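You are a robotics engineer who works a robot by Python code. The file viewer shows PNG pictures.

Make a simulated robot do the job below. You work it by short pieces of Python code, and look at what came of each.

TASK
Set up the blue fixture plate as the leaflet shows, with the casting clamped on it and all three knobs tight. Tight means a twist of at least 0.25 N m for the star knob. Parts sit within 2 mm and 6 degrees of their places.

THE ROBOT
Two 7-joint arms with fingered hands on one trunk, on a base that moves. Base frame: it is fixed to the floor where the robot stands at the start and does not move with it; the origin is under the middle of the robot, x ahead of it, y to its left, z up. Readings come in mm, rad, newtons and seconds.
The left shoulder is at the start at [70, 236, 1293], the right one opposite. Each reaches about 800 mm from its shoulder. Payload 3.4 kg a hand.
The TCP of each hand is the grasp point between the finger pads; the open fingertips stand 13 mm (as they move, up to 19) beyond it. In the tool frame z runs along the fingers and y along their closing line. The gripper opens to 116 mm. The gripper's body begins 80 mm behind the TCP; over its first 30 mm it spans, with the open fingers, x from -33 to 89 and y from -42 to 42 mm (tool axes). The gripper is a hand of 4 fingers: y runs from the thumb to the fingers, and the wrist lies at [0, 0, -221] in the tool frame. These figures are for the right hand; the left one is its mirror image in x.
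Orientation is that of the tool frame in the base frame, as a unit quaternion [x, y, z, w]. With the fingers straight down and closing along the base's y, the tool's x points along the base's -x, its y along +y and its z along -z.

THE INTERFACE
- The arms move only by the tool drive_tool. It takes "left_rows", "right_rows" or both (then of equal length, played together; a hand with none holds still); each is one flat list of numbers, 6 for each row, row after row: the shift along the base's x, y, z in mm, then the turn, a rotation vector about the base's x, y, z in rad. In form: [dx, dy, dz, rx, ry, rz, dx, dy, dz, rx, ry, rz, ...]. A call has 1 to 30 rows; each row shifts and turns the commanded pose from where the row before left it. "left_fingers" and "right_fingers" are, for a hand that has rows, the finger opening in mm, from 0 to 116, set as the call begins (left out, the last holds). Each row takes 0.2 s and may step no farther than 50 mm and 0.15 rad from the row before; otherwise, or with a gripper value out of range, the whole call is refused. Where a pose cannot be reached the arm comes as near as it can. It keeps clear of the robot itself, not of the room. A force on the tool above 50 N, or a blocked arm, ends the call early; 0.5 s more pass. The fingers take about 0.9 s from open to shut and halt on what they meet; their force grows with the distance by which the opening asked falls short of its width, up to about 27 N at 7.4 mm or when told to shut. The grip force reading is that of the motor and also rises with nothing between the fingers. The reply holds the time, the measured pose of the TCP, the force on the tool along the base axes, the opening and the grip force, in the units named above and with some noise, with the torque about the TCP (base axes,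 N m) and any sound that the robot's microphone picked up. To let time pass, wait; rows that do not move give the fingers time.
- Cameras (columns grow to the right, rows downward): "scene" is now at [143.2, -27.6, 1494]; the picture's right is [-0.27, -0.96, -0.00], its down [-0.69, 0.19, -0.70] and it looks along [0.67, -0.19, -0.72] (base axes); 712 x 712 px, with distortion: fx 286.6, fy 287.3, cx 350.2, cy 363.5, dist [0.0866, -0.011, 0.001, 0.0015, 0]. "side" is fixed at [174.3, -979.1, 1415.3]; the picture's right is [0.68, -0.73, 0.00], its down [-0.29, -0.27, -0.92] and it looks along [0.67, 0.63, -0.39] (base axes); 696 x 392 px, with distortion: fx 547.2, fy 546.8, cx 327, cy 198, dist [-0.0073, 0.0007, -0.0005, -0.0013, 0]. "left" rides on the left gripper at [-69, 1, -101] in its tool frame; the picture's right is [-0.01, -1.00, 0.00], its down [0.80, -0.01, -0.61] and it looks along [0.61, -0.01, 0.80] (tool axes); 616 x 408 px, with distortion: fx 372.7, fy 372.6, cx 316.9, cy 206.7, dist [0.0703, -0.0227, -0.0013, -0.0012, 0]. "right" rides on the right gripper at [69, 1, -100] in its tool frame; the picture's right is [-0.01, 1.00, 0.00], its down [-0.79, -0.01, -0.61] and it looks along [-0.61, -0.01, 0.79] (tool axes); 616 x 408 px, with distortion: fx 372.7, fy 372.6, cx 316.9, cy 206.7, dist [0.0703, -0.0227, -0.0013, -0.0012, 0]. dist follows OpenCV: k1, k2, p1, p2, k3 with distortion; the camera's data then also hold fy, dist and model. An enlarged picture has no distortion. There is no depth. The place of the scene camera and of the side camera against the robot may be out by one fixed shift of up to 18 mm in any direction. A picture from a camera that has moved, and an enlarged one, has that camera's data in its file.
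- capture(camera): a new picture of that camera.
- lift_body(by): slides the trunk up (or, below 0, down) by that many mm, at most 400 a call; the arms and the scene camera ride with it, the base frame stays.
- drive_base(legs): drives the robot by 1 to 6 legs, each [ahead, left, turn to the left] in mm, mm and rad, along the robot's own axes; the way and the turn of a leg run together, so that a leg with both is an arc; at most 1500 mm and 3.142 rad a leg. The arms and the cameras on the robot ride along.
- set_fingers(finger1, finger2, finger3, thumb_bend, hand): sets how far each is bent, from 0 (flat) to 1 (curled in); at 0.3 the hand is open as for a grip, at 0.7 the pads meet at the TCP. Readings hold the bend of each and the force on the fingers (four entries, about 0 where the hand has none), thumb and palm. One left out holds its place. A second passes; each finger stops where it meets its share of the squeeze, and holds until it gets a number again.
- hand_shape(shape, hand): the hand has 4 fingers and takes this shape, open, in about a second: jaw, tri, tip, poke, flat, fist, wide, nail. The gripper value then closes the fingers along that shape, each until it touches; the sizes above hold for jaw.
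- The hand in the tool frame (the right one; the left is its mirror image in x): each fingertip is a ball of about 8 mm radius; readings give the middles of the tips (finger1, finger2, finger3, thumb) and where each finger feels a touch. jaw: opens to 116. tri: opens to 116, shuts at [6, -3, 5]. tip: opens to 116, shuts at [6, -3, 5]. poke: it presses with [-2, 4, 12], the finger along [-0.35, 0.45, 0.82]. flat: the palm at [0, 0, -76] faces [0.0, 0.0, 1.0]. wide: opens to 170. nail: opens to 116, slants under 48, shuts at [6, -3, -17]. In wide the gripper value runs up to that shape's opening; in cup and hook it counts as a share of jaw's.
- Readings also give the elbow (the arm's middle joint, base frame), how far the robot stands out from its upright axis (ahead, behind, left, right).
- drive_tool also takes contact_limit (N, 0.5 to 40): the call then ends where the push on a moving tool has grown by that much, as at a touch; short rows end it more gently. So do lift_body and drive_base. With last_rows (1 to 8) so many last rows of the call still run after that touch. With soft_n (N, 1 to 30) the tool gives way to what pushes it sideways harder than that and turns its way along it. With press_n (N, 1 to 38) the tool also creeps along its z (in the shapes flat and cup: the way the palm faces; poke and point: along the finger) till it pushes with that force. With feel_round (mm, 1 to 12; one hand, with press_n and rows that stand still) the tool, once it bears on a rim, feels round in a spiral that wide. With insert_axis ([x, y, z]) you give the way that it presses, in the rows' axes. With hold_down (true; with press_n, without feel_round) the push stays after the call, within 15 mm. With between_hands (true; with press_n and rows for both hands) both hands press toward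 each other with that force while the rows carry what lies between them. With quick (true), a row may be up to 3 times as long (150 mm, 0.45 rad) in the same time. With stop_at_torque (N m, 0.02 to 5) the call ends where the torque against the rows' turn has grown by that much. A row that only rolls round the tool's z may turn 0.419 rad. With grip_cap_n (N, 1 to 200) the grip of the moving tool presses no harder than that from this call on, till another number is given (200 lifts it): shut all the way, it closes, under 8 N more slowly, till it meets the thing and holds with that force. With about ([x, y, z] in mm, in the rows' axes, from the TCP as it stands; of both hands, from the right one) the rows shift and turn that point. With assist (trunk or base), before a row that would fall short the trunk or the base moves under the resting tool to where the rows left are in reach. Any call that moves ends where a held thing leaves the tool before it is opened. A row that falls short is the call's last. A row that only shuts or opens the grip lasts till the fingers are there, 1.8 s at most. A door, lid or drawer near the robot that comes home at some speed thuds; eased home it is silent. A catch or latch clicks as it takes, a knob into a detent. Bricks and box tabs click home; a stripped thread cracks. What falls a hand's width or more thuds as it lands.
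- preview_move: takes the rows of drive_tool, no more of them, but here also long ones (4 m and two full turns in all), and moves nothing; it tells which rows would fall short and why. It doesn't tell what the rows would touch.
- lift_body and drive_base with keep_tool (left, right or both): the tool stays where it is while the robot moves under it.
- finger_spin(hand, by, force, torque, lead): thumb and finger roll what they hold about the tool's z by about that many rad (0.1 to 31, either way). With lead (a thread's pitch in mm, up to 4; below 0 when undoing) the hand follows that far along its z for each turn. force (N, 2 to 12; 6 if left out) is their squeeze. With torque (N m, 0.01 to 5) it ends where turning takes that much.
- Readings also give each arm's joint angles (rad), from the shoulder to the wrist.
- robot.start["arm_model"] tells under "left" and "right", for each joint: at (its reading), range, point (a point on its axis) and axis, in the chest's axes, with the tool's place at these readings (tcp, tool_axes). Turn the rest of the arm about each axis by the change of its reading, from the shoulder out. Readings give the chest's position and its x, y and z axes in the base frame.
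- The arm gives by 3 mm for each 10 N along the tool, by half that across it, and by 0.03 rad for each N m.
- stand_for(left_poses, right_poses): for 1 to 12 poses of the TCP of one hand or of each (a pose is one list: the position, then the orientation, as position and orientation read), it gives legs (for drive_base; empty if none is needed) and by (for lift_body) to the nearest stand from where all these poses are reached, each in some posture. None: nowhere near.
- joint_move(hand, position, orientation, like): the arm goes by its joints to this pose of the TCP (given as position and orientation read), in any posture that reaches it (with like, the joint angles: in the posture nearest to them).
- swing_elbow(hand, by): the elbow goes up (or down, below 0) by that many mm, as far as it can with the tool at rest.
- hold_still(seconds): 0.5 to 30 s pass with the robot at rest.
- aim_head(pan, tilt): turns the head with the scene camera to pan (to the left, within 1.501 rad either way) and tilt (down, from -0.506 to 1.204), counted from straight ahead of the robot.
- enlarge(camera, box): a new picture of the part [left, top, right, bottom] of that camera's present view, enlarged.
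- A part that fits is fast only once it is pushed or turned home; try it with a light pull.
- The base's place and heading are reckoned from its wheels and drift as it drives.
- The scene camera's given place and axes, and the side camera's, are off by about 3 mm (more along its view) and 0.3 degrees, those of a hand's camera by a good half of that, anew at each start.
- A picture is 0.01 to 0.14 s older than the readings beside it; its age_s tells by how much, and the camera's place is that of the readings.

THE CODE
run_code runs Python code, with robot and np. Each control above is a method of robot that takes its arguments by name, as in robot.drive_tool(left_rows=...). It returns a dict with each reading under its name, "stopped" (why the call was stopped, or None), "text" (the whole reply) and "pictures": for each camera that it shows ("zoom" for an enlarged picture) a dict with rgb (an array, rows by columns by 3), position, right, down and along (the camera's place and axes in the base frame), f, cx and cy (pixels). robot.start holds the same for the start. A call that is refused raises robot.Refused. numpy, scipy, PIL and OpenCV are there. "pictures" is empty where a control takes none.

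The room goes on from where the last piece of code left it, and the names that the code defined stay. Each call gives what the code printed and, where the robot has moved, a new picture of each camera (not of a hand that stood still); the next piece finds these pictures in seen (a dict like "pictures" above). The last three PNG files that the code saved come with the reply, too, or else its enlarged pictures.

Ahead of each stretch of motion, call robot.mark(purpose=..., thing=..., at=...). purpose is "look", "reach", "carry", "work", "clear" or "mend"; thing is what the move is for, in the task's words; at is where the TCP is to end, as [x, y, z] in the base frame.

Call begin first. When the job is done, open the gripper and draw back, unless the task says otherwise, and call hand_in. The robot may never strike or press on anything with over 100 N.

Request:
begin()

```text
The code runs in /workdir/runs/start0.
t: 0.0
left_position: [406.3, -62.5, 1180.0]
left_orientation: [0.0, 1.0, 0.001, -0.001]
left_wrist_force: [-0.6, -0.1, -0.1]
left_wrist_torque: [0.02, 0.0, 0.0]
left_finger_gap: 116.0
left_finger_force: 0.1
left_shape: jaw
left_bend: [0.3, 0.3, 0.3, 0.3]
left_finger forces: [0.0, 0.0, 0.0, 0.1, 0.0, 0.1]
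left_fingertips: [[-19.4, 65.9, 5.2], [18.9, 66.1, 5.0], [18.6, -66.0, 5.0], [-18.8, -66.6, 5.0]]
left_joint angles: [1.859, 0.096, -1.541, 1.508, -1.288, 1.644, -0.145]
left_elbow: [331.9, 230.5, 1372.3]
right_position: [294.0, -373.7, 1267.2]
right_orientation: [0.0, 1.0, 0.001, -0.001]
right_wrist_force: [-1.3, -0.3, 0.0]
right_wrist_torque: [0.02, 0.03, 0.01]
right_finger_gap: 115.8
right_finger_force: 0.0
right_shape: jaw
right_bend: [0.3, 0.3, 0.3, 0.3]
right_finger forces: [0.0, 0.0, 0.0, 0.0, 0.0, 0.0]
right_fingertips: [[19.0, 65.4, 4.4], [-18.0, 65.9, 5.5], [-19.1, -66.2, 4.0], [19.1, -66.2, 5.1]]
right_joint angles: [0.723, 1.831, -0.115, 2.154, -1.031, 1.951, 2.149]
right_elbow: [46.7, -500.7, 1364.6]
trunk travel left (down, up): [-800.0, 140.0]
robot x, y, heading: [6.2, 0.5, 0.005]
stands out: [502.0, 263.0, 297.0, 575.0]
chest position: [2.5, -1.9, 1293.5]
chest axes: [[1.0, 0.0, -0.002], [0.0, 1.0, 0.0016], [0.002, -0.0016, 1.0]]
head pan, tilt: [-0.272, 0.794]
at 0 s; pictures: scene, right, left, side
```

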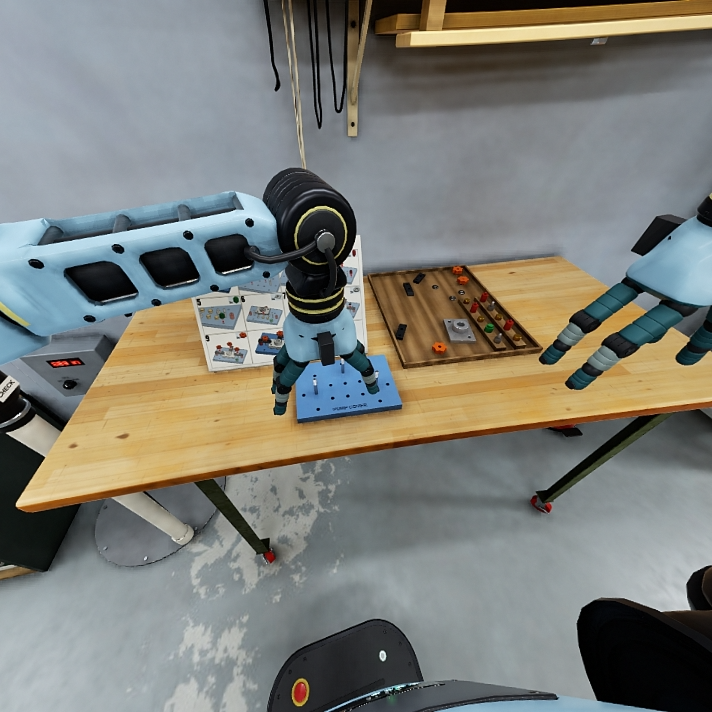

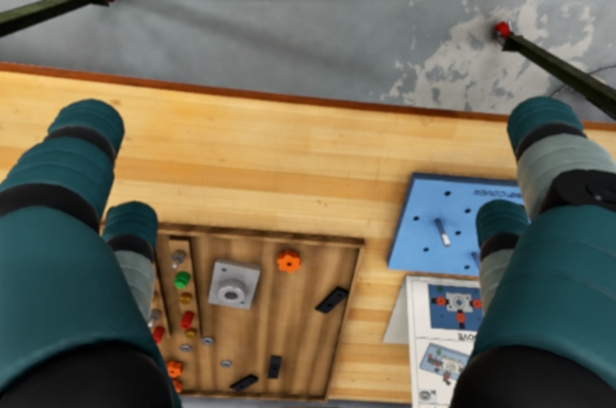

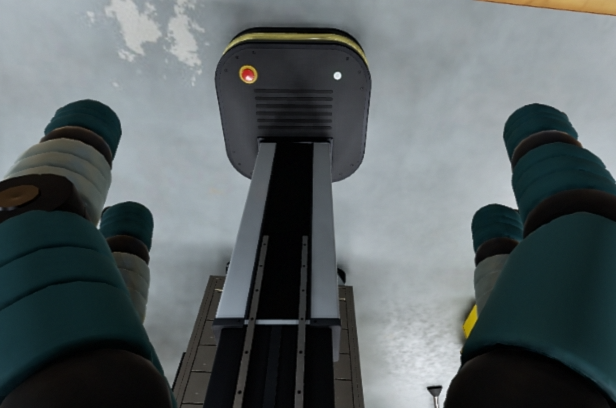

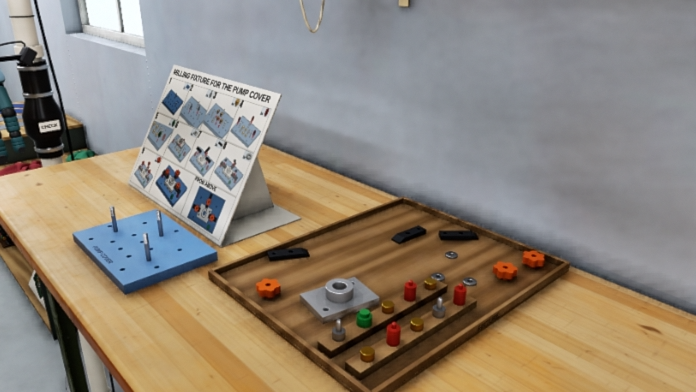

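```python
import numpy as np, cv2
from PIL import Image
print(robot.start.keys())
def save(p,name):
    Image.fromarray(p['rgb']).save(name)
r=robot.enlarge(camera='side',box=[120,55,290,250]); z=r['pictures']['zoom']; print(z['rgb'].shape, {k:v for k,v in z.items() if k!='rgb'}); save(z,'a.png')
r=robot.enlarge(camera='side',box=[240,210,560,390]); z=r['pictures']['zoom']; save(z,'b.png')
r=robot.enlarge(camera='scene',box=[180,230,380,430]); z=r['pictures']['zoom']; save(z,'c.png')
print(r['text'])
```

```text
dict_keys(['stopped', 'text', 't', 'left_position', 'left_orientation', 'left_wrist_force', 'left_wrist_torque', 'left_finger_gap', 'left_finger_force', 'left_shape', 'left_bend', 'left_finger forces', 'left_fingertips', 'left_joint angles', 'left_elbow', 'right_position', 'right_orientation', 'right_wrist_force', 'right_wrist_torque', 'right_finger_gap', 'right_finger_force', 'right_shape', 'right_bend', 'right_finger forces', 'right_fingertips', 'right_joint angles', 'right_elbow', 'trunk travel left (down, up)', 'robot x, y, heading', 'stands out', 'chest position', 'chest axes', 'head pan, tilt', 'pictures', 'arm_model'])
(390, 696, 3) {'position': array([ 174.3, -979.1, 1415.3]), 'right': array([ 0.6801, -0.7331,  0.    ]), 'down': array([-0.2889, -0.2681, -0.9191]), 'along': array([ 0.6738,  0.6251, -0.3941]), 'f': 1091.7, 'cx': 591.2, 'cy': 285.5, 'age_s': 0.105}
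3.62 times; it has an f, cx and cy of its own
at 0 s; pictures: a.png, b.png, c.png
```

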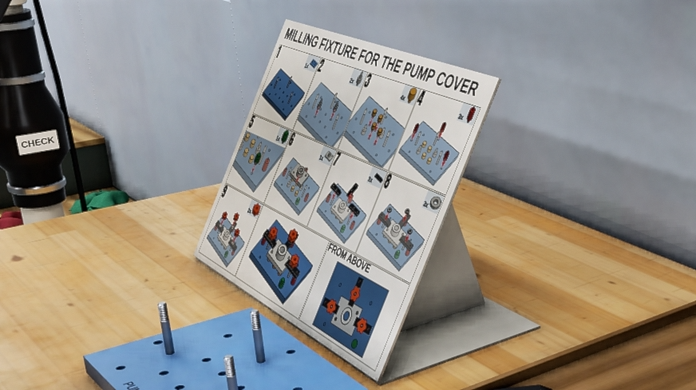

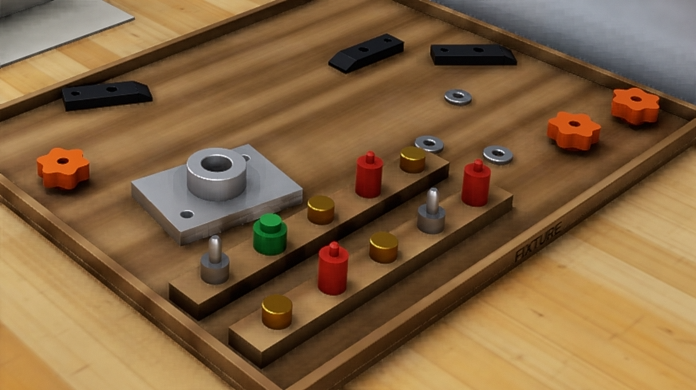

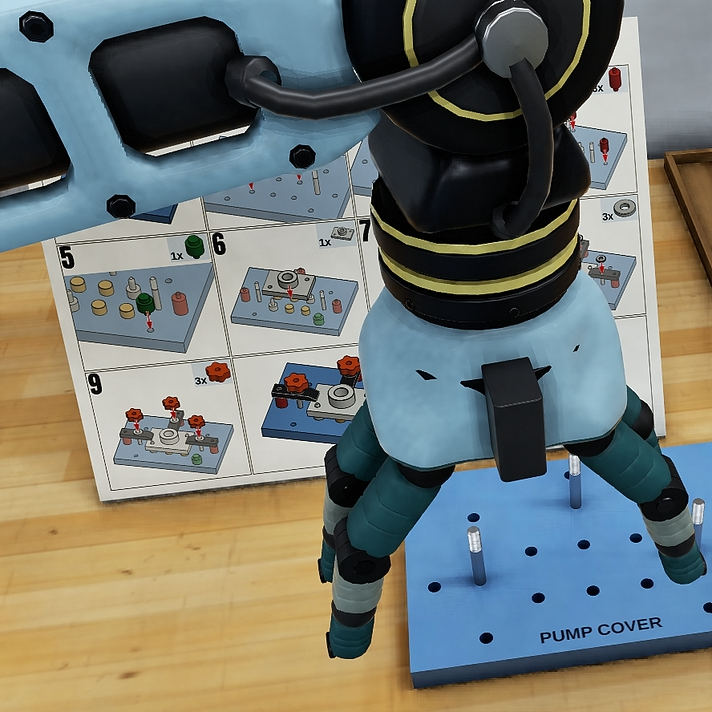

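```python
def zoom(cam,box,name=None):
    r=robot.enlarge(camera=cam,box=[int(b) for b in box]); z=r['pictures']['zoom']
    if name: save(z,name)
    return z
z=zoom('side',[165,65,281,130],'a.png')
z=zoom('side',[140,115,256,180],'b.png')
z=zoom('side',[130,165,246,240],'c.png')
print(robot.start['arm_model'])
for k,p in robot.start['pictures'].items(): print(k,{a:b for a,b in p.items() if a!='rgb'})
```

```text
{'left': {'at': [1.85947, 0.09669, -1.54147, 1.50779, -1.28788, 1.64323, -0.14486], 'range': [[-1.15192, 2.96706], [-0.40143, 2.56563], [-2.56563, 2.56563], [0.03491, 2.51327], [-2.86234, 2.86234], [-2.00713, 2.00713], [-3.00197, 3.00197]], 'point': [[67.4, 171.3, -0.1], [67.4, 238.2, -0.2], [145.6, 246.2, 23.2], [330.6, 236.2, 79.5], [371.7, 145.0, 94.8], [401.4, -58.7, 110.3], [401.6, -58.8, 55.3]], 'axis': [[0.0, -1.0, 0.0016], [-0.2866, 0.0016, 0.958], [-0.9536, -0.0971, -0.2851], [0.2892, -0.0307, -0.9568], [-0.1439, 0.9867, -0.0752], [0.9895, 0.1445, 0.0027], [-0.0031, 0.0023, 1.0]], 'slides': [False, False, False, False, False, False, False], 'tcp': [402.1, -59.2, -111.1], 'tool_axes': [[-1.0, -0.0001, -0.0031], [-0.0001, 1.0, -0.0023], [0.0031, -0.0023, -1.0]]}, 'right': {'at': [0.72187, 1.83172, -0.11502, 2.15356, -1.03219, 1.95145, 2.14833], 'range': [[-1.15192, 2.96706], [-0.40143, 2.56563], [-2.56563, 2.56563], [0.03491, 2.51327], [-2.86234, 2.86234], [-2.00713, 2.00713], [-3.00197, 3.00197]], 'point': [[67.4, -167.1, 0.5], [67.4, -234.0, 0.6], [53.3, -313.2, 16.6], [44.1, -498.9, 70.4], [128.3, -473.2, 120.3], [288.6, -368.4, 197.3], [288.8, -368.6, 142.3]], 'axis': [[0.0, -1.0, 0.0016], [-0.7492, -0.0011, -0.6624], [-0.1708, -0.9658, 0.1948], [-0.5498, 0.2575, 0.7946], [0.7767, 0.5077, 0.3728], [-0.5459, 0.8378, -0.0036], [0.0031, -0.0023, -1.0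]], 'slides': [False, False, False, False, False, False, False], 'tcp': [289.3, -368.9, -24.1], 'tool_axes': [[-1.0, 0.0001, -0.0031], [0.0001, 1.0, -0.0023], [0.0031, -0.0023, -1.0]]}}
scene {'position': array([ 143.2,  -27.6, 1494. ]), 'right': array([-0.2692, -0.9631, -0.001 ]), 'down': array([-0.6886,  0.1932, -0.6989]), 'along': array([ 0.6733, -0.1874, -0.7152]), 'f': 286.6, 'cx': 350.2, 'cy': 363.5, 'fy': 287.3, 'dist': array([ 0.0866, -0.011 ,  0.001 ,  0.0015,  0.    ]), 'model': 'radial', 'age_s': 0.038}
right {'position': array([ 226.6, -371.9, 1368.4]), 'right': array([0.0083, 1.    , 0.0014]), 'down': array([ 0.7946, -0.0074,  0.6071]), 'along': array([ 0.6071, -0.0039, -0.7947]), 'f': 372.7, 'cx': 316.9, 'cy': 206.7, 'fy': 372.6, 'dist': array([ 0.0703, -0.0227, -0.0013, -0.0012,  0.    ]), 'model': 'radial', 'age_s': 0.04}
left {'position': array([ 476.8,  -61.9, 1280.3]), 'right': array([ 0.0093, -1.    , -0.001 ]), 'down': array([-0.7932, -0.008 ,  0.609 ]), 'along': array([-0.609 , -0.0049, -0.7932]), 'f': 372.7, 'cx': 316.9, 'cy': 206.7, 'fy': 372.6, 'dist': array([ 0.0703, -0.0227, -0.0013, -0.0012,  0.    ]), 'model': 'radial', 'age_s': 0.029}
side {'position': array([ 174.3, -979.1, 1415.3]), 'right': array([ 0.6801, -0.7331,  0.    ]), 'down': array([-0.2889, -0.2681, -0.9191]), 'along': array([ 0.6738,  0.6251, -0.3941]), 'f': 547.2, 'cx': 327.0, 'cy': 198.0, 'fy': 546.8, 'dist': array([-0.0073,  0.0007, -0.0005, -0.0013,  0.    ]), 'model': 'radial', 'age_s': 0.105}
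at 0 s; pictures: a.png, b.png, c.png
```

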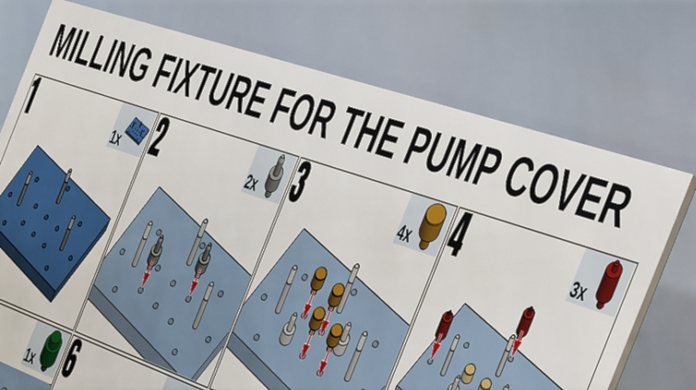

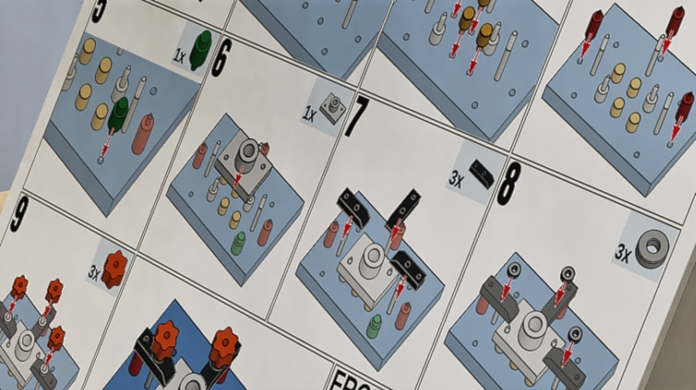

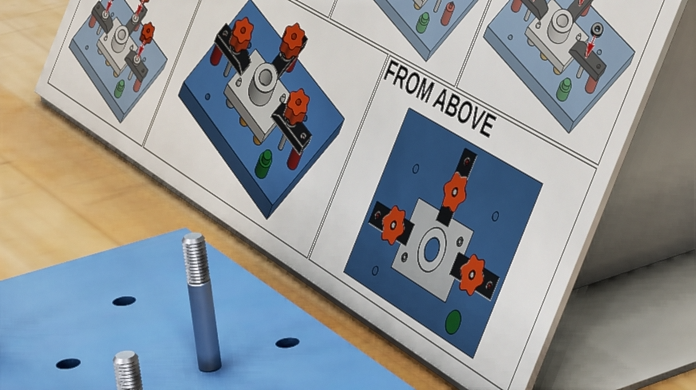

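```python
from scipy.spatial.transform import Rotation as R
from scipy.optimize import least_squares
def ray(p,u,v):
    fy=p.get('fy',p['f'])
    if p.get('dist') is not None:
        K=np.array([[p['f'],0,p['cx']],[0,fy,p['cy']],[0,0,1.]])
        xy=cv2.undistortPointsIter(np.array([[[u,v]]],float),K,np.array(p['dist'],float),None,None,(3,50,1e-9))[0,0]
    else: xy=np.array([(u-p['cx'])/p['f'],(v-p['cy'])/fy])
    d=xy[0]*np.array(p['right'])+xy[1]*np.array(p['down'])+np.array(p['along'])
    return np.array(p['position'],float),d/np.linalg.norm(d)
def proj(p,X):
    X=np.atleast_2d(np.array(X,float))-np.array(p['position'])
    M=np.array([p['right'],p['down'],p['along']],float)
    c=np.linalg.solve(M.T,X.T).T
    x=c[:,0]/c[:,2]; y=c[:,1]/c[:,2]
    if p.get('dist') is not None:
        k1,k2,p1,p2,k3=p['dist']; r2=x*x+y*y; s=1+k1*r2+k2*r2**2+k3*r2**3
        x,y=x*s+2*p1*x*y+p2*(r2+2*x*x), y*s+p1*(r2+2*y*y)+2*p2*x*y
    o=np.stack([p['f']*x+p['cx'],p.get('fy',p['f'])*y+p['cy']],1)
    return o
def onz(p,u,v,z):
    o,d=ray(p,u,v); return o+d*(z-o[2])/d[2]
def tri(*obs):
    A=np.zeros((3,3));b=np.zeros(3); rs=[]
    for p,u,v in obs:
        o,d=ray(p,u,v); P=np.eye(3)-np.outer(d,d); A+=P; b+=P@o; rs.append((o,P))
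    X=np.linalg.solve(A,b)
    return X,[round(float(np.linalg.norm(P@(X-o))),1) for o,P in rs]
np.set_printoptions(precision=2,suppress=True,linewidth=160)
S0=robot.start['pictures']
print(tri((S0['scene'],439,347),(S0['side'],268,286),(S0['right'],289,261)))
print(tri((S0['scene'],402,404),(S0['side'],217,251),(S0['right'],413,173)))
print(tri((S0['scene'],402,404),(S0['side'],122,286),(S0['right'],413,173)))
print(tri((S0['scene'],460,325),(S0['side'],339,285),(S0['right'],232,293)))
zs1=zoom('scene',[410,255,545,390],'a.png')
zs2=zoom('scene',[285,335,405,435],'b.png')
zd1=zoom('side',[65,190,225,300],'c.png')
```

```text
(array([ 644.01, -419.16,  957.54]), [0.9, 1.4, 2.1])
(array([ 560.82, -265.77,  929.97]), [43.0, 95.2, 57.1])
(array([ 491.96, -248.32,  953.24]), [2.2, 0.4, 2.1])
(array([ 702.86, -512.8 ,  970.42]), [1.9, 0.5, 1.6])
at 0 s; pictures: a.png, b.png, c.png
```

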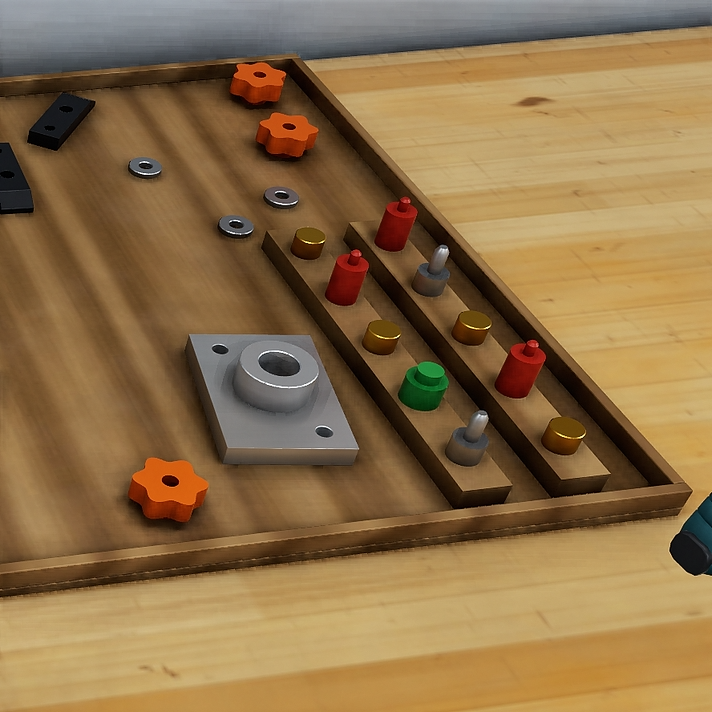

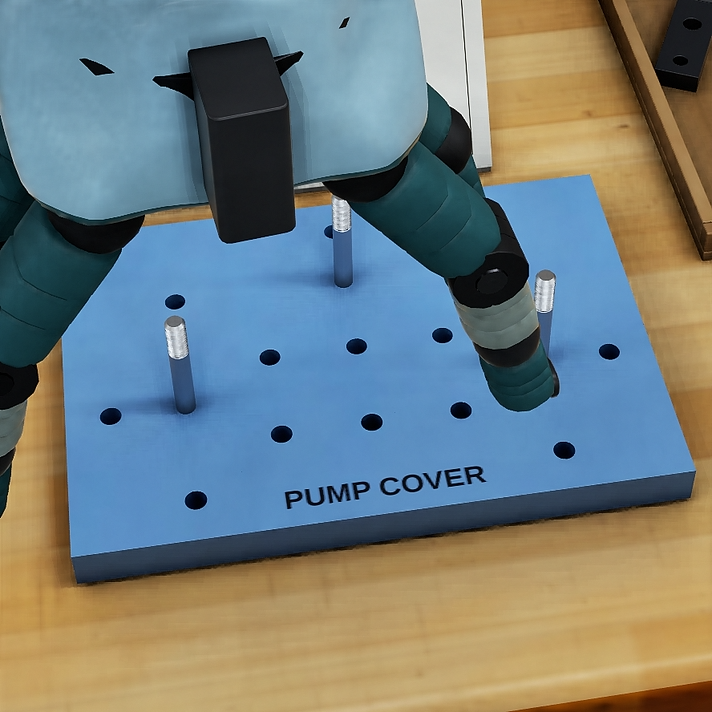

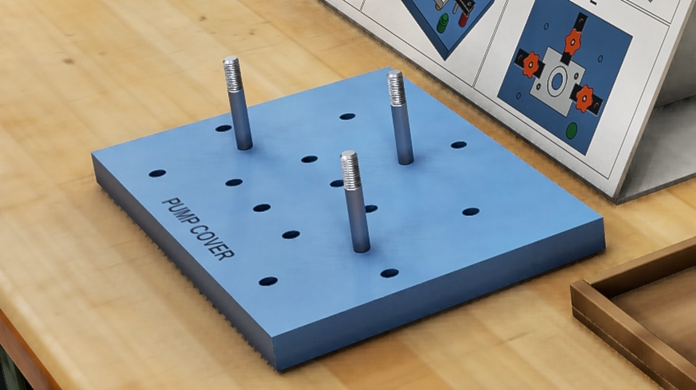

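```python
zd2=zoom('side',[240,210,560,390])
P={}
for n,a,b in [('knobA',(170,480),(62,160)),('knobB',(288,126),(575,124)),('knobC',(259,75),(636,98)),
 ('w1',(145,166),(457,95)),('w2',(235,224),(429,143)),('w3',(281,195),(497,153)),
 ('cast',(279,363),(216,163)),('ch1',(219,349),(245,157)),('ch2',(324,432),(187,214)),
 ('grey1',(481,414),(215,238)),('green',(431,371),(270,219)),('brass1',(382,330),(320,203)),('red1',(356,252),(371,153)),('brass2',(309,236),(412,154)),
 ('brass3',(565,428),(277,304)),('red2',(532,343),(334,245)),('brass4',(472,320),(383,240)),('grey2',(443,248),(433,189)),('red3',(405,200),(478,162))]:
    X,e=tri((zs1,*a),(zd2,*b)); P[n]=X; print(n,X,e)
for n,a,b in [('cFL',(72,557),(92,153)),('cFR',(696,471),(275,336)),('cBR',(590,175),(604,218)),('hFL',(196,499),(157,173)),('hL',(110,416),(223,128)),('hFR',(564,450),(268,281)),('hR',(609,352),(389,273)),
  ('f1',(282,434),(233,182)),('f2',(371,422),(262,207)),('f3',(460,410),(290,234)),('b1',(270,357),(309,159)),('hBL',(175,302),(347,116)),('sL',(175,320),(231,59)),('sR',(545,274),(348,154))]:
    X,e=tri((zs2,*a),(zd1,*b)); P[n]=X; print(n,X,e)
for uv in [(17,510),(712,403),(560,257),(300,462)]: print(onz(S0['scene'],*uv,935))
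for uv in [(378,619),(270,700),(420,680)]: print(onz(S0['scene'],*uv,250))
```

```text
knobA [ 642.42 -420.31  960.42] [0.2, 0.2]
knobB [ 941.37 -666.04  960.4 ] [1.1, 1.1]
knobC [1009.78 -683.41  960.9 ] [0.6, 0.6]
w1 [ 943.52 -564.02  945.59] [0.8, 0.8]
w2 [ 864.82 -587.25  945.08] [0.9, 0.9]
w3 [ 886.33 -632.77  945.73] [1.0, 1.0]
cast [ 701.9  -515.02  971.32] [0.5, 0.5]
ch1 [ 743.35 -506.34  952.86] [0.1, 0.1]
ch2 [ 661.99 -524.26  953.09] [0.0, 0.0]
grey1 [ 624.24 -582.98  982.57] [0.1, 0.1]
green [ 671.04 -588.17  974.53] [0.3, 0.3]
brass1 [ 719.22 -592.56  965.49] [0.5, 0.5]
red1 [ 766.9  -599.05  985.51] [0.6, 0.6]
brass2 [ 814.   -603.34  965.38] [1.0, 1.0]
brass3 [ 618.28 -637.09  965.68] [0.0, 0.0]
red2 [ 665.31 -642.69  985.45] [0.5, 0.5]
brass4 [ 713.14 -647.    965.86] [0.5, 0.5]
grey2 [ 759.71 -652.73  983.67] [0.2, 0.2]
red3 [ 807.35 -658.31  985.34] [0.9, 0.9]
cFL [520.36 -10.24 952.1 ] [0.1, 0.1]
cFR [ 494.49 -249.87  953.19] [1.0, 1.0]
cBR [ 660.29 -267.83  953.28] [0.1, 0.1]
hFL [532.44 -59.85 953.39] [0.1, 0.1]
hL [581.33 -34.54 953.22] [0.2, 0.2]
hFR [ 516.66 -203.56  953.61] [0.2, 0.2]
hR [ 558.8  -238.41  953.77] [0.1, 0.1]
f1 [553.87 -98.67 953.68] [0.0, 0.0]
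f2 [ 550.58 -134.25  953.44] [0.2, 0.2]
f3 [ 546.26 -170.08  953.76] [0.0, 0.0]
b1 [ 593.85 -102.96  953.5 ] [0.2, 0.2]
hBL [634.44 -70.9  953.53] [0.1, 0.1]
sL [ 578.69  -65.09 1004.5 ] [0.4, 0.4]
sR [ 562.81 -208.47 1004.78] [0.5, 0.5]
[487.45 471.29 935.  ]
[ 337.72 -910.14  935.  ]
[ 1012.94 -1132.14   935.  ]
[429.19  -1.27 935.  ]
[ 210.67 -135.04  250.  ]
[146.62 200.54 250.  ]
[  67.93 -207.57  250.  ]
at 0 s; pictures: 011_zoom.png
```

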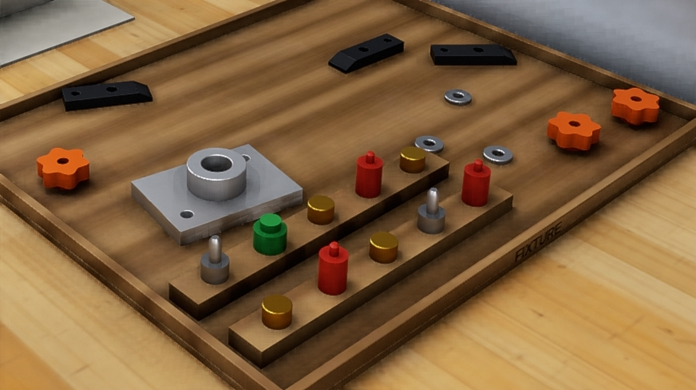

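```python
zs3=zoom('scene',[360,255,480,375],'a.png')
zd3=zoom('side',[380,205,496,270],'b.png')
zd4=zoom('side',[240,235,356,300],'c.png')
def qdown(yaw):
    return (R.from_rotvec([0,0,yaw])*R.from_quat([0,1,0,0])).as_quat()
poses=[list(p)+list(qdown(-0.108)) for p in ([1010,-683,955],[1010,-683,1040],[618,-637,960],[581,-34,965],[581,-34,1060],[517,-204,965],[660,-145,1060],[642,-420,955])]
r=robot.stand_for(right_poses=poses); print(r['text'])
for uv in [(268,562),(541,510)]: print(onz(S0['scene'],*uv,0))
print(tri((S0['scene'],209,372),(S0['side'],129,184)))
print(onz(S0['side'],129,184,933),onz(S0['side'],222,246,933))
print(tri((S0['scene'],360,236),(S0['side'],280,93)))
for uv in [(305,28),(220,70),(370,70),(230,170),(350,170)]: print(onz(S0['left'],*uv,250))
```

```text
legs: [[375.0, -300.0, 0.0], [0.0, 0.0, 0.524]]
by: 100.0
[512.81 234.12   0.  ]
[  384.79 -1022.69     0.  ]
(array([741.49, 189.61, 932.66]), [0.3, 0.3])
[740.64 188.28 933.  ] [ 700.47 -225.19  933.  ]
(array([ 838.67, -246.6 , 1199.33]), [0.4, 0.4])
[252.68 -33.26 250.  ]
[146.54 196.47 250.  ]
[ 151.82 -207.3   250.  ]
[-167.89  213.35  250.  ]
[-163.42 -174.    250.  ]
at 0 s; pictures: scene, side, a.png, b.png, c.png
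```

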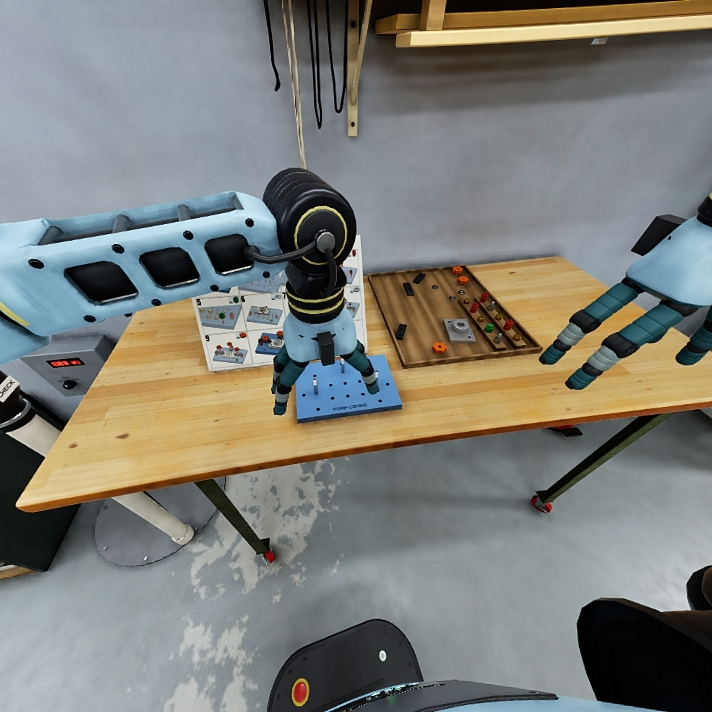

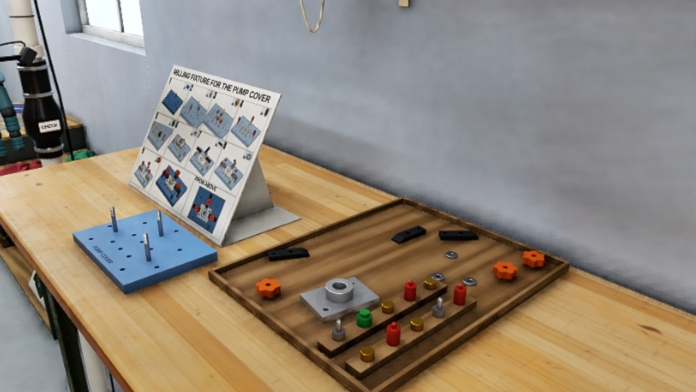

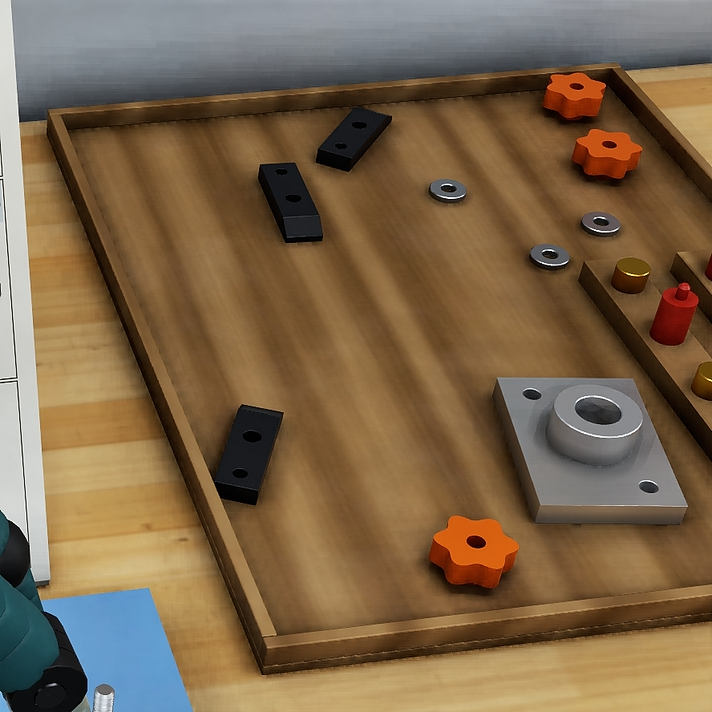

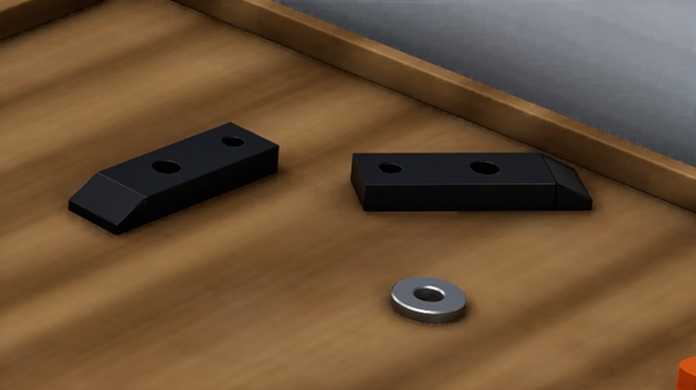

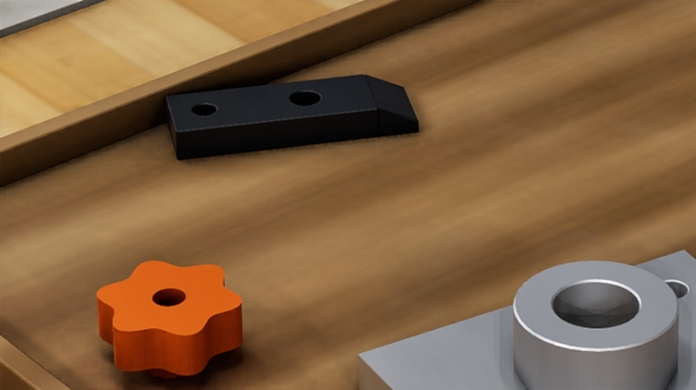

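```python
last=dict(robot.start)
def pose(h='right',r=None):
    r=r or last
    return np.array(r[h+'_position'],float),R.from_quat(r[h+'_orientation'])
def Rz(a): return R.from_rotvec([0,0,a])
DOWN=R.from_quat([0,1,0,0])
def Rd(yaw): return Rz(yaw)*DOWN
def yaw_of(Rt):
    y=Rt.apply([0,1,0]); return np.arctan2(-y[0],y[1])
def seq_rows(p0,y0,wps):
    rows=[]
    for p,y in wps:
        rows+=list(np.array(p)-p0)+[0,0,y-y0]; p0=np.array(p,float);y0=y
    return [float(v) for v in rows]
def rel(stand,p,y):
    q=Rz(-stand[2]).apply(np.array(p,float)-[stand[0],stand[1],0])+[6.2,0.5,0]
    return q,y-stand[2]
p0,R0=pose()
def test(stand,wps):
    r=robot.preview_move(right_rows=seq_rows(p0,0.0,[rel(stand,p,y) for p,y in wps])); print(stand,r['text'][:900])
test((280,-220,0.1),[((624,-583,1080),-.1),((624,-583,965),-.1),((624,-583,1080),-.1),((554,-98,1080),-.8),((554,-98,965),-.8),((554,-98,1080),-.8),((807,-658,1080),0),((807,-658,965),0),((807,-658,1080),0),((581,-34,1080),1.4),((581,-34,965),1.4),((517,-204,1080),0),((517,-204,965),0)])
test((360,-330,0.35),[((624,-583,1080),-.1),((624,-583,965),-.1),((624,-583,1080),-.1),((554,-98,1080),-.1),((554,-98,965),-.1),((554,-98,1080),-.1),((1010,-683,1050),0),((1010,-683,950),0),((1010,-683,1050),0),((581,-34,1080),0),((581,-34,965),0),((517,-204,1080),0),((517,-204,965),0),((642,-420,1050),0),((642,-420,950),0)])
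pl,_=pose('left')
print(robot.preview_move(left_rows=seq_rows(pl,0,[((330,200,1170),0.9),((226,400,1150),1.8)]))['text'])
```

```text
(280, -220, 0.1) right hand would fall short: row 4, 5, 6, 7, 10, 11, 12, 13 (row 4: joint 2, 4, 7 at its end (1 is at the shoulder); short by 302.0 mm and 0.436 rad; another posture of the arm reaches the last pose; with assist the robot looks for a place from which the rows are in reach)
right fingertips at the last pose, as now bent (base frame): [[230.0, 62.0, 960.0], [268.0, 58.0, 960.0], [255.0, -73.0, 960.0], [217.0, -69.0, 960.0]]
(360, -330, 0.35) right hand would fall short: row 1, 2, 3, 4, 5, 6, 7, 8, 10, 11, 12, 13, 14, 15 (row 1: joint 4 at its end (1 is at the shoulder); short by 131.0 mm and 0.244 rad; the last pose is in reach with the trunk moved by 50.0 mm; with assist the robot looks for a place from which the rows are in reach)
right fingertips at the last pose, as now bent (base frame): [[244.0, -110.0, 945.0], [280.0, -123.0, 945.0], [234.0, -247.0, 945.0], [199.0, -234.0, 945.0]]
left hand would fall short: row 2 (row 2: joint 4 at its end (1 is at the shoulder); short by 104.0 mm and 0.401 rad; another posture of the arm reaches the last pose; with assist the robot looks for a place from which the rows are in reach)
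left fingertips at the last pose, as now bent (base frame): [[157.0, 404.0, 1146.0], [165.0, 367.0, 1146.0], [294.0, 397.0, 1146.0], [285.0, 434.0, 1146.0]]
at 0 s; pictures: scene, side
```

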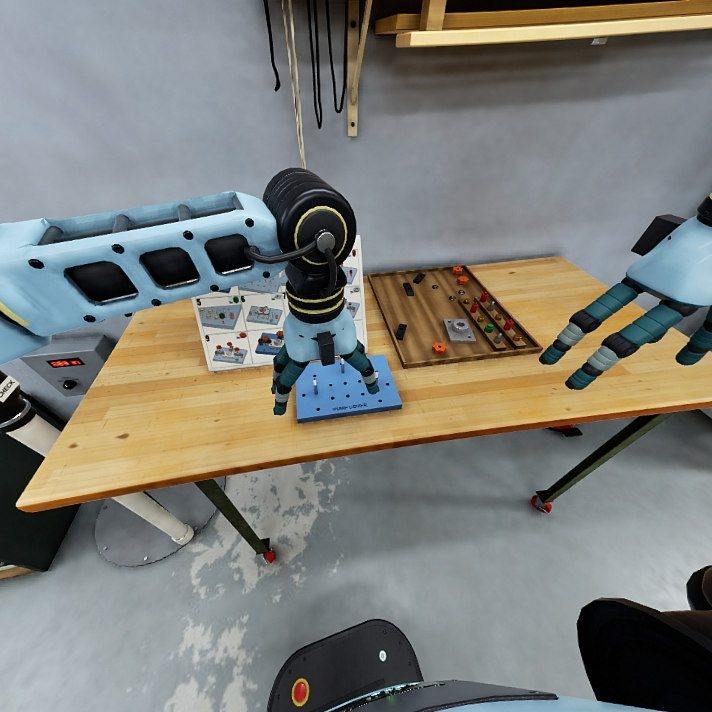

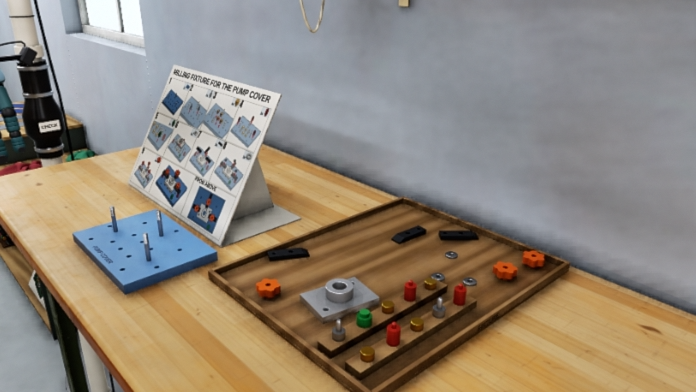

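```python
AM=robot.start['arm_model']
def rotm(a,t):
    K=np.array([[0,-a[2],a[1]],[a[2],0,-a[0]],[-a[1],a[0],0]]); return np.eye(3)+np.sin(t)*K+(1-np.cos(t))*K@K
def fk(q,h='right'):
    m=AM[h]; Rm=np.eye(3); t=np.zeros(3); pts=[]; axs=[]
    for i in range(7):
        a=np.array(m['axis'][i]); a=a/np.linalg.norm(a); p=np.array(m['point'][i])
        pts.append(Rm@p+t); axs.append(Rm@a)
        Ri=rotm(a,q[i]-m['at'][i]); t=t+Rm@(p-Ri@p); Rm=Rm@Ri
    return Rm@np.array(m['tcp'])+t, Rm@np.array(m['tool_axes']).T, np.array(pts), np.array(axs)
def ik(p,Rt,q0,h='right',w=1.0,it=200):
    lo,hi=np.array(AM[h]['range']).T; q=np.array(q0,float)
    for k in range(it):
        x,Rm,pts,axs=fk(q,h)
        e=np.r_[(p-x)/300,R.from_matrix(Rt@Rm.T).as_rotvec()]
        J=np.vstack([np.cross(axs,x-pts).T/300,axs.T])
        Jp=J.T@np.linalg.inv(J@J.T+1e-4*np.eye(6))
        s=(q-(lo+hi)/2)/((hi-lo)/2)
        g=-w*0.3*s**5
        dq=Jp@e+(np.eye(7)-Jp@J)@g
        n=np.abs(dq).max()
        if n>0.2: dq*=0.2/n
        q=np.clip(q+dq,lo,hi)
        if n<2e-4: break
    return q,np.linalg.norm(e[:3])*300,np.minimum(q-lo,hi-q).min(),pts[3]
def chest_target(stand,p,y,lift=0):
    q=Rz(-stand[2]).apply(np.array(p,float)-[stand[0],stand[1],0])-[-3.7,-2.4,1293.5+lift]
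    return q,Rd(y-stand[2]).as_matrix()
qs=np.array(robot.start['right_joint angles'])
for q4 in (0.035,0.5,1,2,2.3,2.51):
    q=qs.copy(); q[3]=q4; x,Rm,pts,ax=fk(q); print(q4,np.linalg.norm(pts[5]-pts[1]))
tg={'grey1':(624,-583,965),'red3':(807,-658,965),'b2':(814,-603,965),'knobA':(642,-420,950),'knobAup':(642,-420,1050),'clampA':(720,-335,950),'knobC':(1010,-683,950),'knobCup':(1010,-683,1030),'hL':(581,-34,970),'hFR':(517,-204,965),'hFRup':(517,-204,1060),'sR':(563,-208,1030),'sB':(626,-143,1030)}
for stand,lift in [((230,-200,0.0),0),((250,-220,0.1),0),((250,-220,0.1),60),((330,-300,0.4),60),((380,-300,0.52),100),((320,-340,0.4),0)]:
    print(stand,lift)
    for n,p in tg.items():
        q,e,m,el=ik(*chest_target(stand,p,1.5,lift),qs)
        print('  ',n,chest_target(stand,p,1.5,lift)[0].round(),q,round(e,1),round(m,2),el.round())
```

```text
381. -328.] [ 0.93  1.42 -1.23  1.93 -1.76  1.34  0.58] 0.0 0.59 [ 128. -500.  -32.]
   red3 [ 581. -456. -328.] [ 1.35  0.7  -1.52  0.58 -1.58  1.38 -0.06] 0.0 0.54 [ 289. -389.  -48.]
   b2 [ 588. -401. -328.] [-1.15  2.57  0.48  0.88 -0.69  1.05  0.02] 114.8 0.0 [ 294. -372.   74.]
   knobA [ 416. -218. -344.] [ 1.25  1.   -1.59  1.96 -1.84  1.37  1.06] 0.0 0.55 [ 230. -449.  -53.]
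   knobAup [ 416. -218. -244.] [-0.82  2.36  0.62  2.05 -1.24  1.04  1.  ] 0.0 0.2 [ 234. -414.  124.]
   clampA [ 494. -133. -344.] [-1.15  2.57  0.76  1.59 -1.21  0.9   1.02] 90.7 0.0 [ 295. -366.   80.]
   knobC [ 784. -481. -344.] [-1.15  2.57  0.66  0.14 -0.38  1.23 -0.41] 361.6 0.0 [ 280. -383.   91.]
   knobCup [ 784. -481. -264.] [-1.15  2.57  0.74  0.05 -0.46  1.35 -0.39] 299.4 0.0 [ 281. -382.   90.]
   hL [ 355.  168. -324.] [-1.15  2.57  1.08  1.81 -1.4   0.94  1.92] 297.5 0.0 [ 295. -361.   88.]
   hFR [ 291.   -2. -328.] [-1.15  2.57  0.96  2.18 -1.6   0.93  1.97] 119.5 0.0 [ 295. -363.   85.]
   hFRup [ 291.   -2. -234.] [-1.03  2.57  1.12  2.21 -1.28  1.05  1.82] 73.0 0.0 [ 283. -361.  115.]
   sR [ 337.   -6. -264.] [-1.12  2.57  1.04  2.07 -1.34  1.03  1.7 ] 79.3 0.0 [ 292. -362.   93.]
   sB [ 400.   59. -264.] [-1.15  2.57  1.07  1.78 -1.25  1.05  1.58] 165.9 0.0 [ 295. -362.   88.]
(250, -220, 0.1) 0
   grey1 [ 340. -396. -328.] [ 0.17  1.7  -0.6   2.11 -1.69  1.14  0.69] 0.0 0.4 [  87. -507.   23.]
   red3 [ 514. -489. -328.] [ 1.28  1.07 -1.48  1.07 -1.61  1.36  0.17] 0.0 0.65 [ 218. -460.  -42.]
   b2 [ 527. -435. -328.] [ 1.3   1.02 -1.51  1.17 -1.63  1.36  0.32] 0.0 0.65 [ 229. -452.  -42.]
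   knobA [ 374. -236. -344.] [ 1.14  1.15 -1.52  2.13 -1.9   1.38  1.18] 0.0 0.38 [ 193. -472.  -55.]
   knobAup [ 374. -236. -244.] [ 1.5   1.21 -1.57  2.23 -1.63  1.53  1.19] 0.0 0.29 [ 191. -479.   -8.]
   clampA [ 460. -159. -344.] [-1.15  2.57  0.71  1.74 -1.3   0.87  1.18] 42.3 0.0 [ 295. -367.   79.]
   knobC [ 714. -534. -344.] [-1.15  2.57  0.54  0.15 -0.35  1.27 -0.38] 329.2 0.0 [ 280. -384.   90.]
   knobCup [ 714. -534. -264.] [-1.15  2.57  0.67  0.03 -0.49  1.41 -0.37] 266.0 0.0 [ 282. -382.   88.]
   hL [ 352.  154. -324.] [-1.15  2.57  1.07  1.84 -1.41  0.94  2.01] 282.2 0.0 [ 295. -362.   88.]
   hFR [ 271.   -8. -328.] [-1.15  2.57  0.96  2.25 -1.64  0.93  2.15] 113.7 0.0 [ 295. -363.   85.]
   hFRup [ 271.   -8. -234.] [-1.01  2.57  1.13  2.28 -1.29  1.04  1.98] 67.5 0.0 [ 280. -361.  120.]
   sR [ 316.  -17. -264.] [-1.1   2.57  1.04  2.16 -1.37  1.02  1.86] 66.6 0.0 [ 291. -362.   98.]
   sB [ 386.   41. -264.] [-1.15  2.57  1.06  1.85 -1.27  1.05  1.7 ] 140.9 0.0 [ 295. -362.   87.]
(250, -220, 0.1) 60
   grey1 [ 340. -396. -388.] [ 0.41  1.54 -0.96  2.01 -1.85  1.1   0.7 ] 0.0 0.5 [  95. -507.  -22.]
   red3 [ 514. -489. -388.] [ 1.14  0.98 -1.45  0.93 -1.62  1.25  0.12] 0.0 0.76 [ 229. -445.  -69.]
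   b2 [ 527. -435. -388.] [ 1.17  0.94 -1.48  1.05 -1.66  1.25  0.28] 0.0 0.76 [ 238. -438.  -69.]
   knobA [ 374. -236. -404.] [ 0.99  1.08 -1.52  2.02 -2.03  1.28  1.17] 0.0 0.5 [ 196. -462.  -82.]
   knobAup [ 374. -236. -304.] [ 1.27  1.18 -1.53  2.19 -1.8   1.44  1.19] 0.0 0.33 [ 192. -476.  -36.]
   clampA [ 460. -159. -404.] [ 1.2   0.69 -1.66  1.62 -1.88  1.27  1.17] 0.0 0.74 [ 281. -385.  -84.]
   knobC [ 714. -534. -404.] [ 1.3   0.42 -1.05  0.03 -2.2   1.34 -0.26] 158.3 0.0 [ 310. -346.  -65.]
   knobCup [ 714. -534. -324.] [-1.15  2.57  0.58  0.11 -0.38  1.31 -0.38] 314.0 0.0 [ 281. -383.   89.]
   hL [ 352.  154. -384.] [-1.15  2.57  1.    1.85 -1.56  0.87  2.11] 320.7 0.0 [ 295. -362.   86.]
   hFR [ 271.   -8. -388.] [ 1.22  0.35 -1.86  2.06 -2.06  1.38  1.98] 0.0 0.45 [ 315. -302.  -98.]
   hFRup [ 271.   -8. -294.] [-1.15  2.57  1.03  2.26 -1.53  0.98  2.09] 84.8 0.0 [ 295. -362.   86.]
   sR [ 316.  -17. -324.] [-1.15  2.57  0.94  2.13 -1.54  0.93  1.94] 101.3 0.0 [ 295. -363.   84.]
   sB [ 386.   41. -324.] [-1.15  2.57  0.98  1.85 -1.39  0.94  1.76] 176.0 0.0 [ 295. -363.   85.]
(330, -300, 0.4) 60
   grey1 [ 164. -373. -388.] [ 0.41  1.99 -1.48  2.5  -2.28  0.68  1.35] 0.0 0.01 [  36. -495.   81.]
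   red3 [ 304. -513. -388.] [ 0.16  1.78 -0.9   1.81 -1.5   0.82  0.57] 0.0 0.7 [  79. -506.   39.]
   b2 [ 331. -465. -388.] [ 0.23  1.66 -0.84  1.87 -1.68  0.97  0.76] 0.0 0.64 [  86. -508.    8.]
   knobA [ 244. -230. -404.] [ 0.52  1.3  -1.32  2.44 -2.34  1.3   1.68] 0.0 0.08 [ 123. -490.  -81.]
   knobAup [ 244. -230. -304.] [ 0.73  1.47 -1.17  2.51 -1.99  1.44  1.68] 55.9 0.0 [ 111. -504.  -31.]
   clampA [ 349. -182. -404.] [ 1.02  0.97 -1.59  2.09 -2.09  1.32  1.66] 0.0 0.42 [ 219. -443.  -94.]
   knobC [ 481. -615. -404.] [ 1.13  0.75 -1.25  0.11 -1.62  1.26 -0.22] 14.0 0.08 [ 248. -423.  -85.]
   knobCup [ 481. -615. -324.] [ 1.28  1.01 -1.45  0.53 -1.54  1.38 -0.02] 0.0 0.5 [ 231. -450.  -44.]
   hL [ 338.  150. -384.] [-1.15  2.57  1.01  1.89 -1.58  0.87  2.45] 313.9 0.0 [ 295. -362.   86.]
   hFR [ 213.   18. -388.] [ 1.09  0.23 -1.84  2.11 -2.17  1.51  2.43] 0.0 0.41 [ 305. -271. -132.]
   hFRup [ 213.   18. -294.] [-1.15  2.57  1.09  2.36 -1.59  0.98  2.66] 119.1 0.0 [ 295. -361.   88.]
   sR [ 254.   -4. -324.] [-1.15  2.57  0.99  2.29 -1.66  0.95  2.51] 116.3 0.0 [ 295. -363.   86.]
   sB [ 337.   32. -324.] [-1.15  2.57  0.99  2.01 -1.47  0.93  2.22] 153.3 0.0 [ 295. -363.   85.]
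(380, -300, 0.52) 100
   grey1 [  75. -364. -428.] [ 0.79  2.01 -2.21  2.47 -2.8   0.62  1.61] 0.0 0.04 [ -13. -491.   56.]
   red3 [ 196. -520. -428.] [ 0.    1.93 -1.16  1.93 -1.49  0.39  0.65] 0.0 0.58 [  78. -499.   73.]
   b2 [ 230. -476. -428.] [ 0.04  1.86 -1.07  2.01 -1.74  0.54  0.95] 0.0 0.5 [  79. -503.   56.]
   knobA [ 171. -232. -444.] [ 0.08  1.32 -1.2   2.47 -2.67  1.21  1.89] 0.0 0.04 [  85. -493.  -90.]
   knobAup [ 171. -232. -344.] [ 0.19  1.76 -1.05  2.51 -2.37  1.19  1.94] 153.5 0.0 [  77. -507.   30.]
   clampA [ 281. -197. -444.] [ 0.69  1.07 -1.5   2.21 -2.34  1.29  1.83] 0.0 0.3 [ 169. -460. -118.]
   knobC [ 360. -643. -444.] [ 0.68  1.27 -1.19  0.84 -1.42  1.05  0.07] 0.0 0.81 [ 143. -487.  -76.]
   knobCup [ 360. -643. -364.] [ 0.7   1.46 -1.09  1.09 -1.46  1.19  0.18] 0.0 0.82 [ 113. -503.  -32.]
   hL [ 310.  133. -424.] [-1.15  2.57  0.97  1.98 -1.76  0.86  2.73] 327.9 0.0 [ 295. -363.   85.]
   hFR [ 170.   18. -428.] [ 0.83  0.24 -1.85  2.08 -2.41  1.58  2.54] 0.0 0.43 [ 264. -272. -188.]
   hFRup [ 170.   18. -334.] [ 1.16  0.16 -1.8   2.28 -2.06  1.62  2.75] 0.0 0.23 [ 317. -250. -114.]
   sR [ 208.   -9. -364.] [ 1.1   0.34 -1.8   2.25 -2.15  1.57  2.56] 0.0 0.26 [ 303. -298. -126.]
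   sB [ 295.   16. -364.] [-1.15  2.57  0.93  2.13 -1.69  0.89  2.55] 168.1 0.0 [ 295. -363.   84.]
(320, -340, 0.4) 0
   grey1 [ 189. -340. -328.] [ 0.48  2.13 -1.26  2.51 -2.01  0.83  1.29] 78.0 0.0 [  19. -481.  112.]
   red3 [ 328. -480. -328.] [ 0.19  1.86 -0.75  1.94 -1.47  0.97  0.67] 0.0 0.58 [  76. -502.   63.]
   b2 [ 356. -432. -328.] [ 0.23  1.67 -0.63  1.97 -1.64  1.16  0.85] 0.0 0.54 [  88. -508.   15.]
   knobA [ 269. -197. -344.] [ 0.95  1.21 -1.5   2.5  -2.11  1.44  1.78] 0.0 0.02 [ 169. -480.  -69.]
   knobAup [ 269. -197. -244.] [ 1.42  1.28 -1.54  2.51 -1.68  1.55  1.82] 34.3 0.0 [ 173. -488.  -13.]
   clampA [ 374. -149. -344.] [ 1.28  0.86 -1.67  2.09 -1.9   1.39  1.73] 0.0 0.43 [ 258. -423.  -59.]
   knobC [ 506. -582. -344.] [ 1.26  0.91 -1.45  0.5  -1.55  1.34  0.04] 0.0 0.47 [ 249. -433.  -54.]
   knobCup [ 506. -582. -264.] [ 1.45  1.04 -1.53  0.7  -1.56  1.49  0.13] 0.0 0.52 [ 230. -455.  -17.]
   hL [ 363.  183. -324.] [-1.15  2.57  1.08  1.78 -1.39  0.94  2.31] 313.8 0.0 [ 295. -361.   88.]
   hFR [ 238.   51. -328.] [-1.15  2.57  1.05  2.25 -1.65  0.95  2.64] 175.2 0.0 [ 295. -362.   87.]
   hFRup [ 238.   51. -234.] [-1.01  2.57  1.2   2.25 -1.27  1.    2.44] 127.3 0.0 [ 279. -360.  123.]
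   sR [ 279.   29. -264.] [-1.11  2.57  1.11  2.18 -1.38  1.01  2.35] 109.2 0.0 [ 291. -361.   97.]
   sB [ 362.   65. -264.] [-1.15  2.57  1.09  1.89 -1.28  1.04  2.1 ] 157.5 0.0 [ 295. -361.   88.]
at 0 s; pictures: none, as the robot has not moved
```

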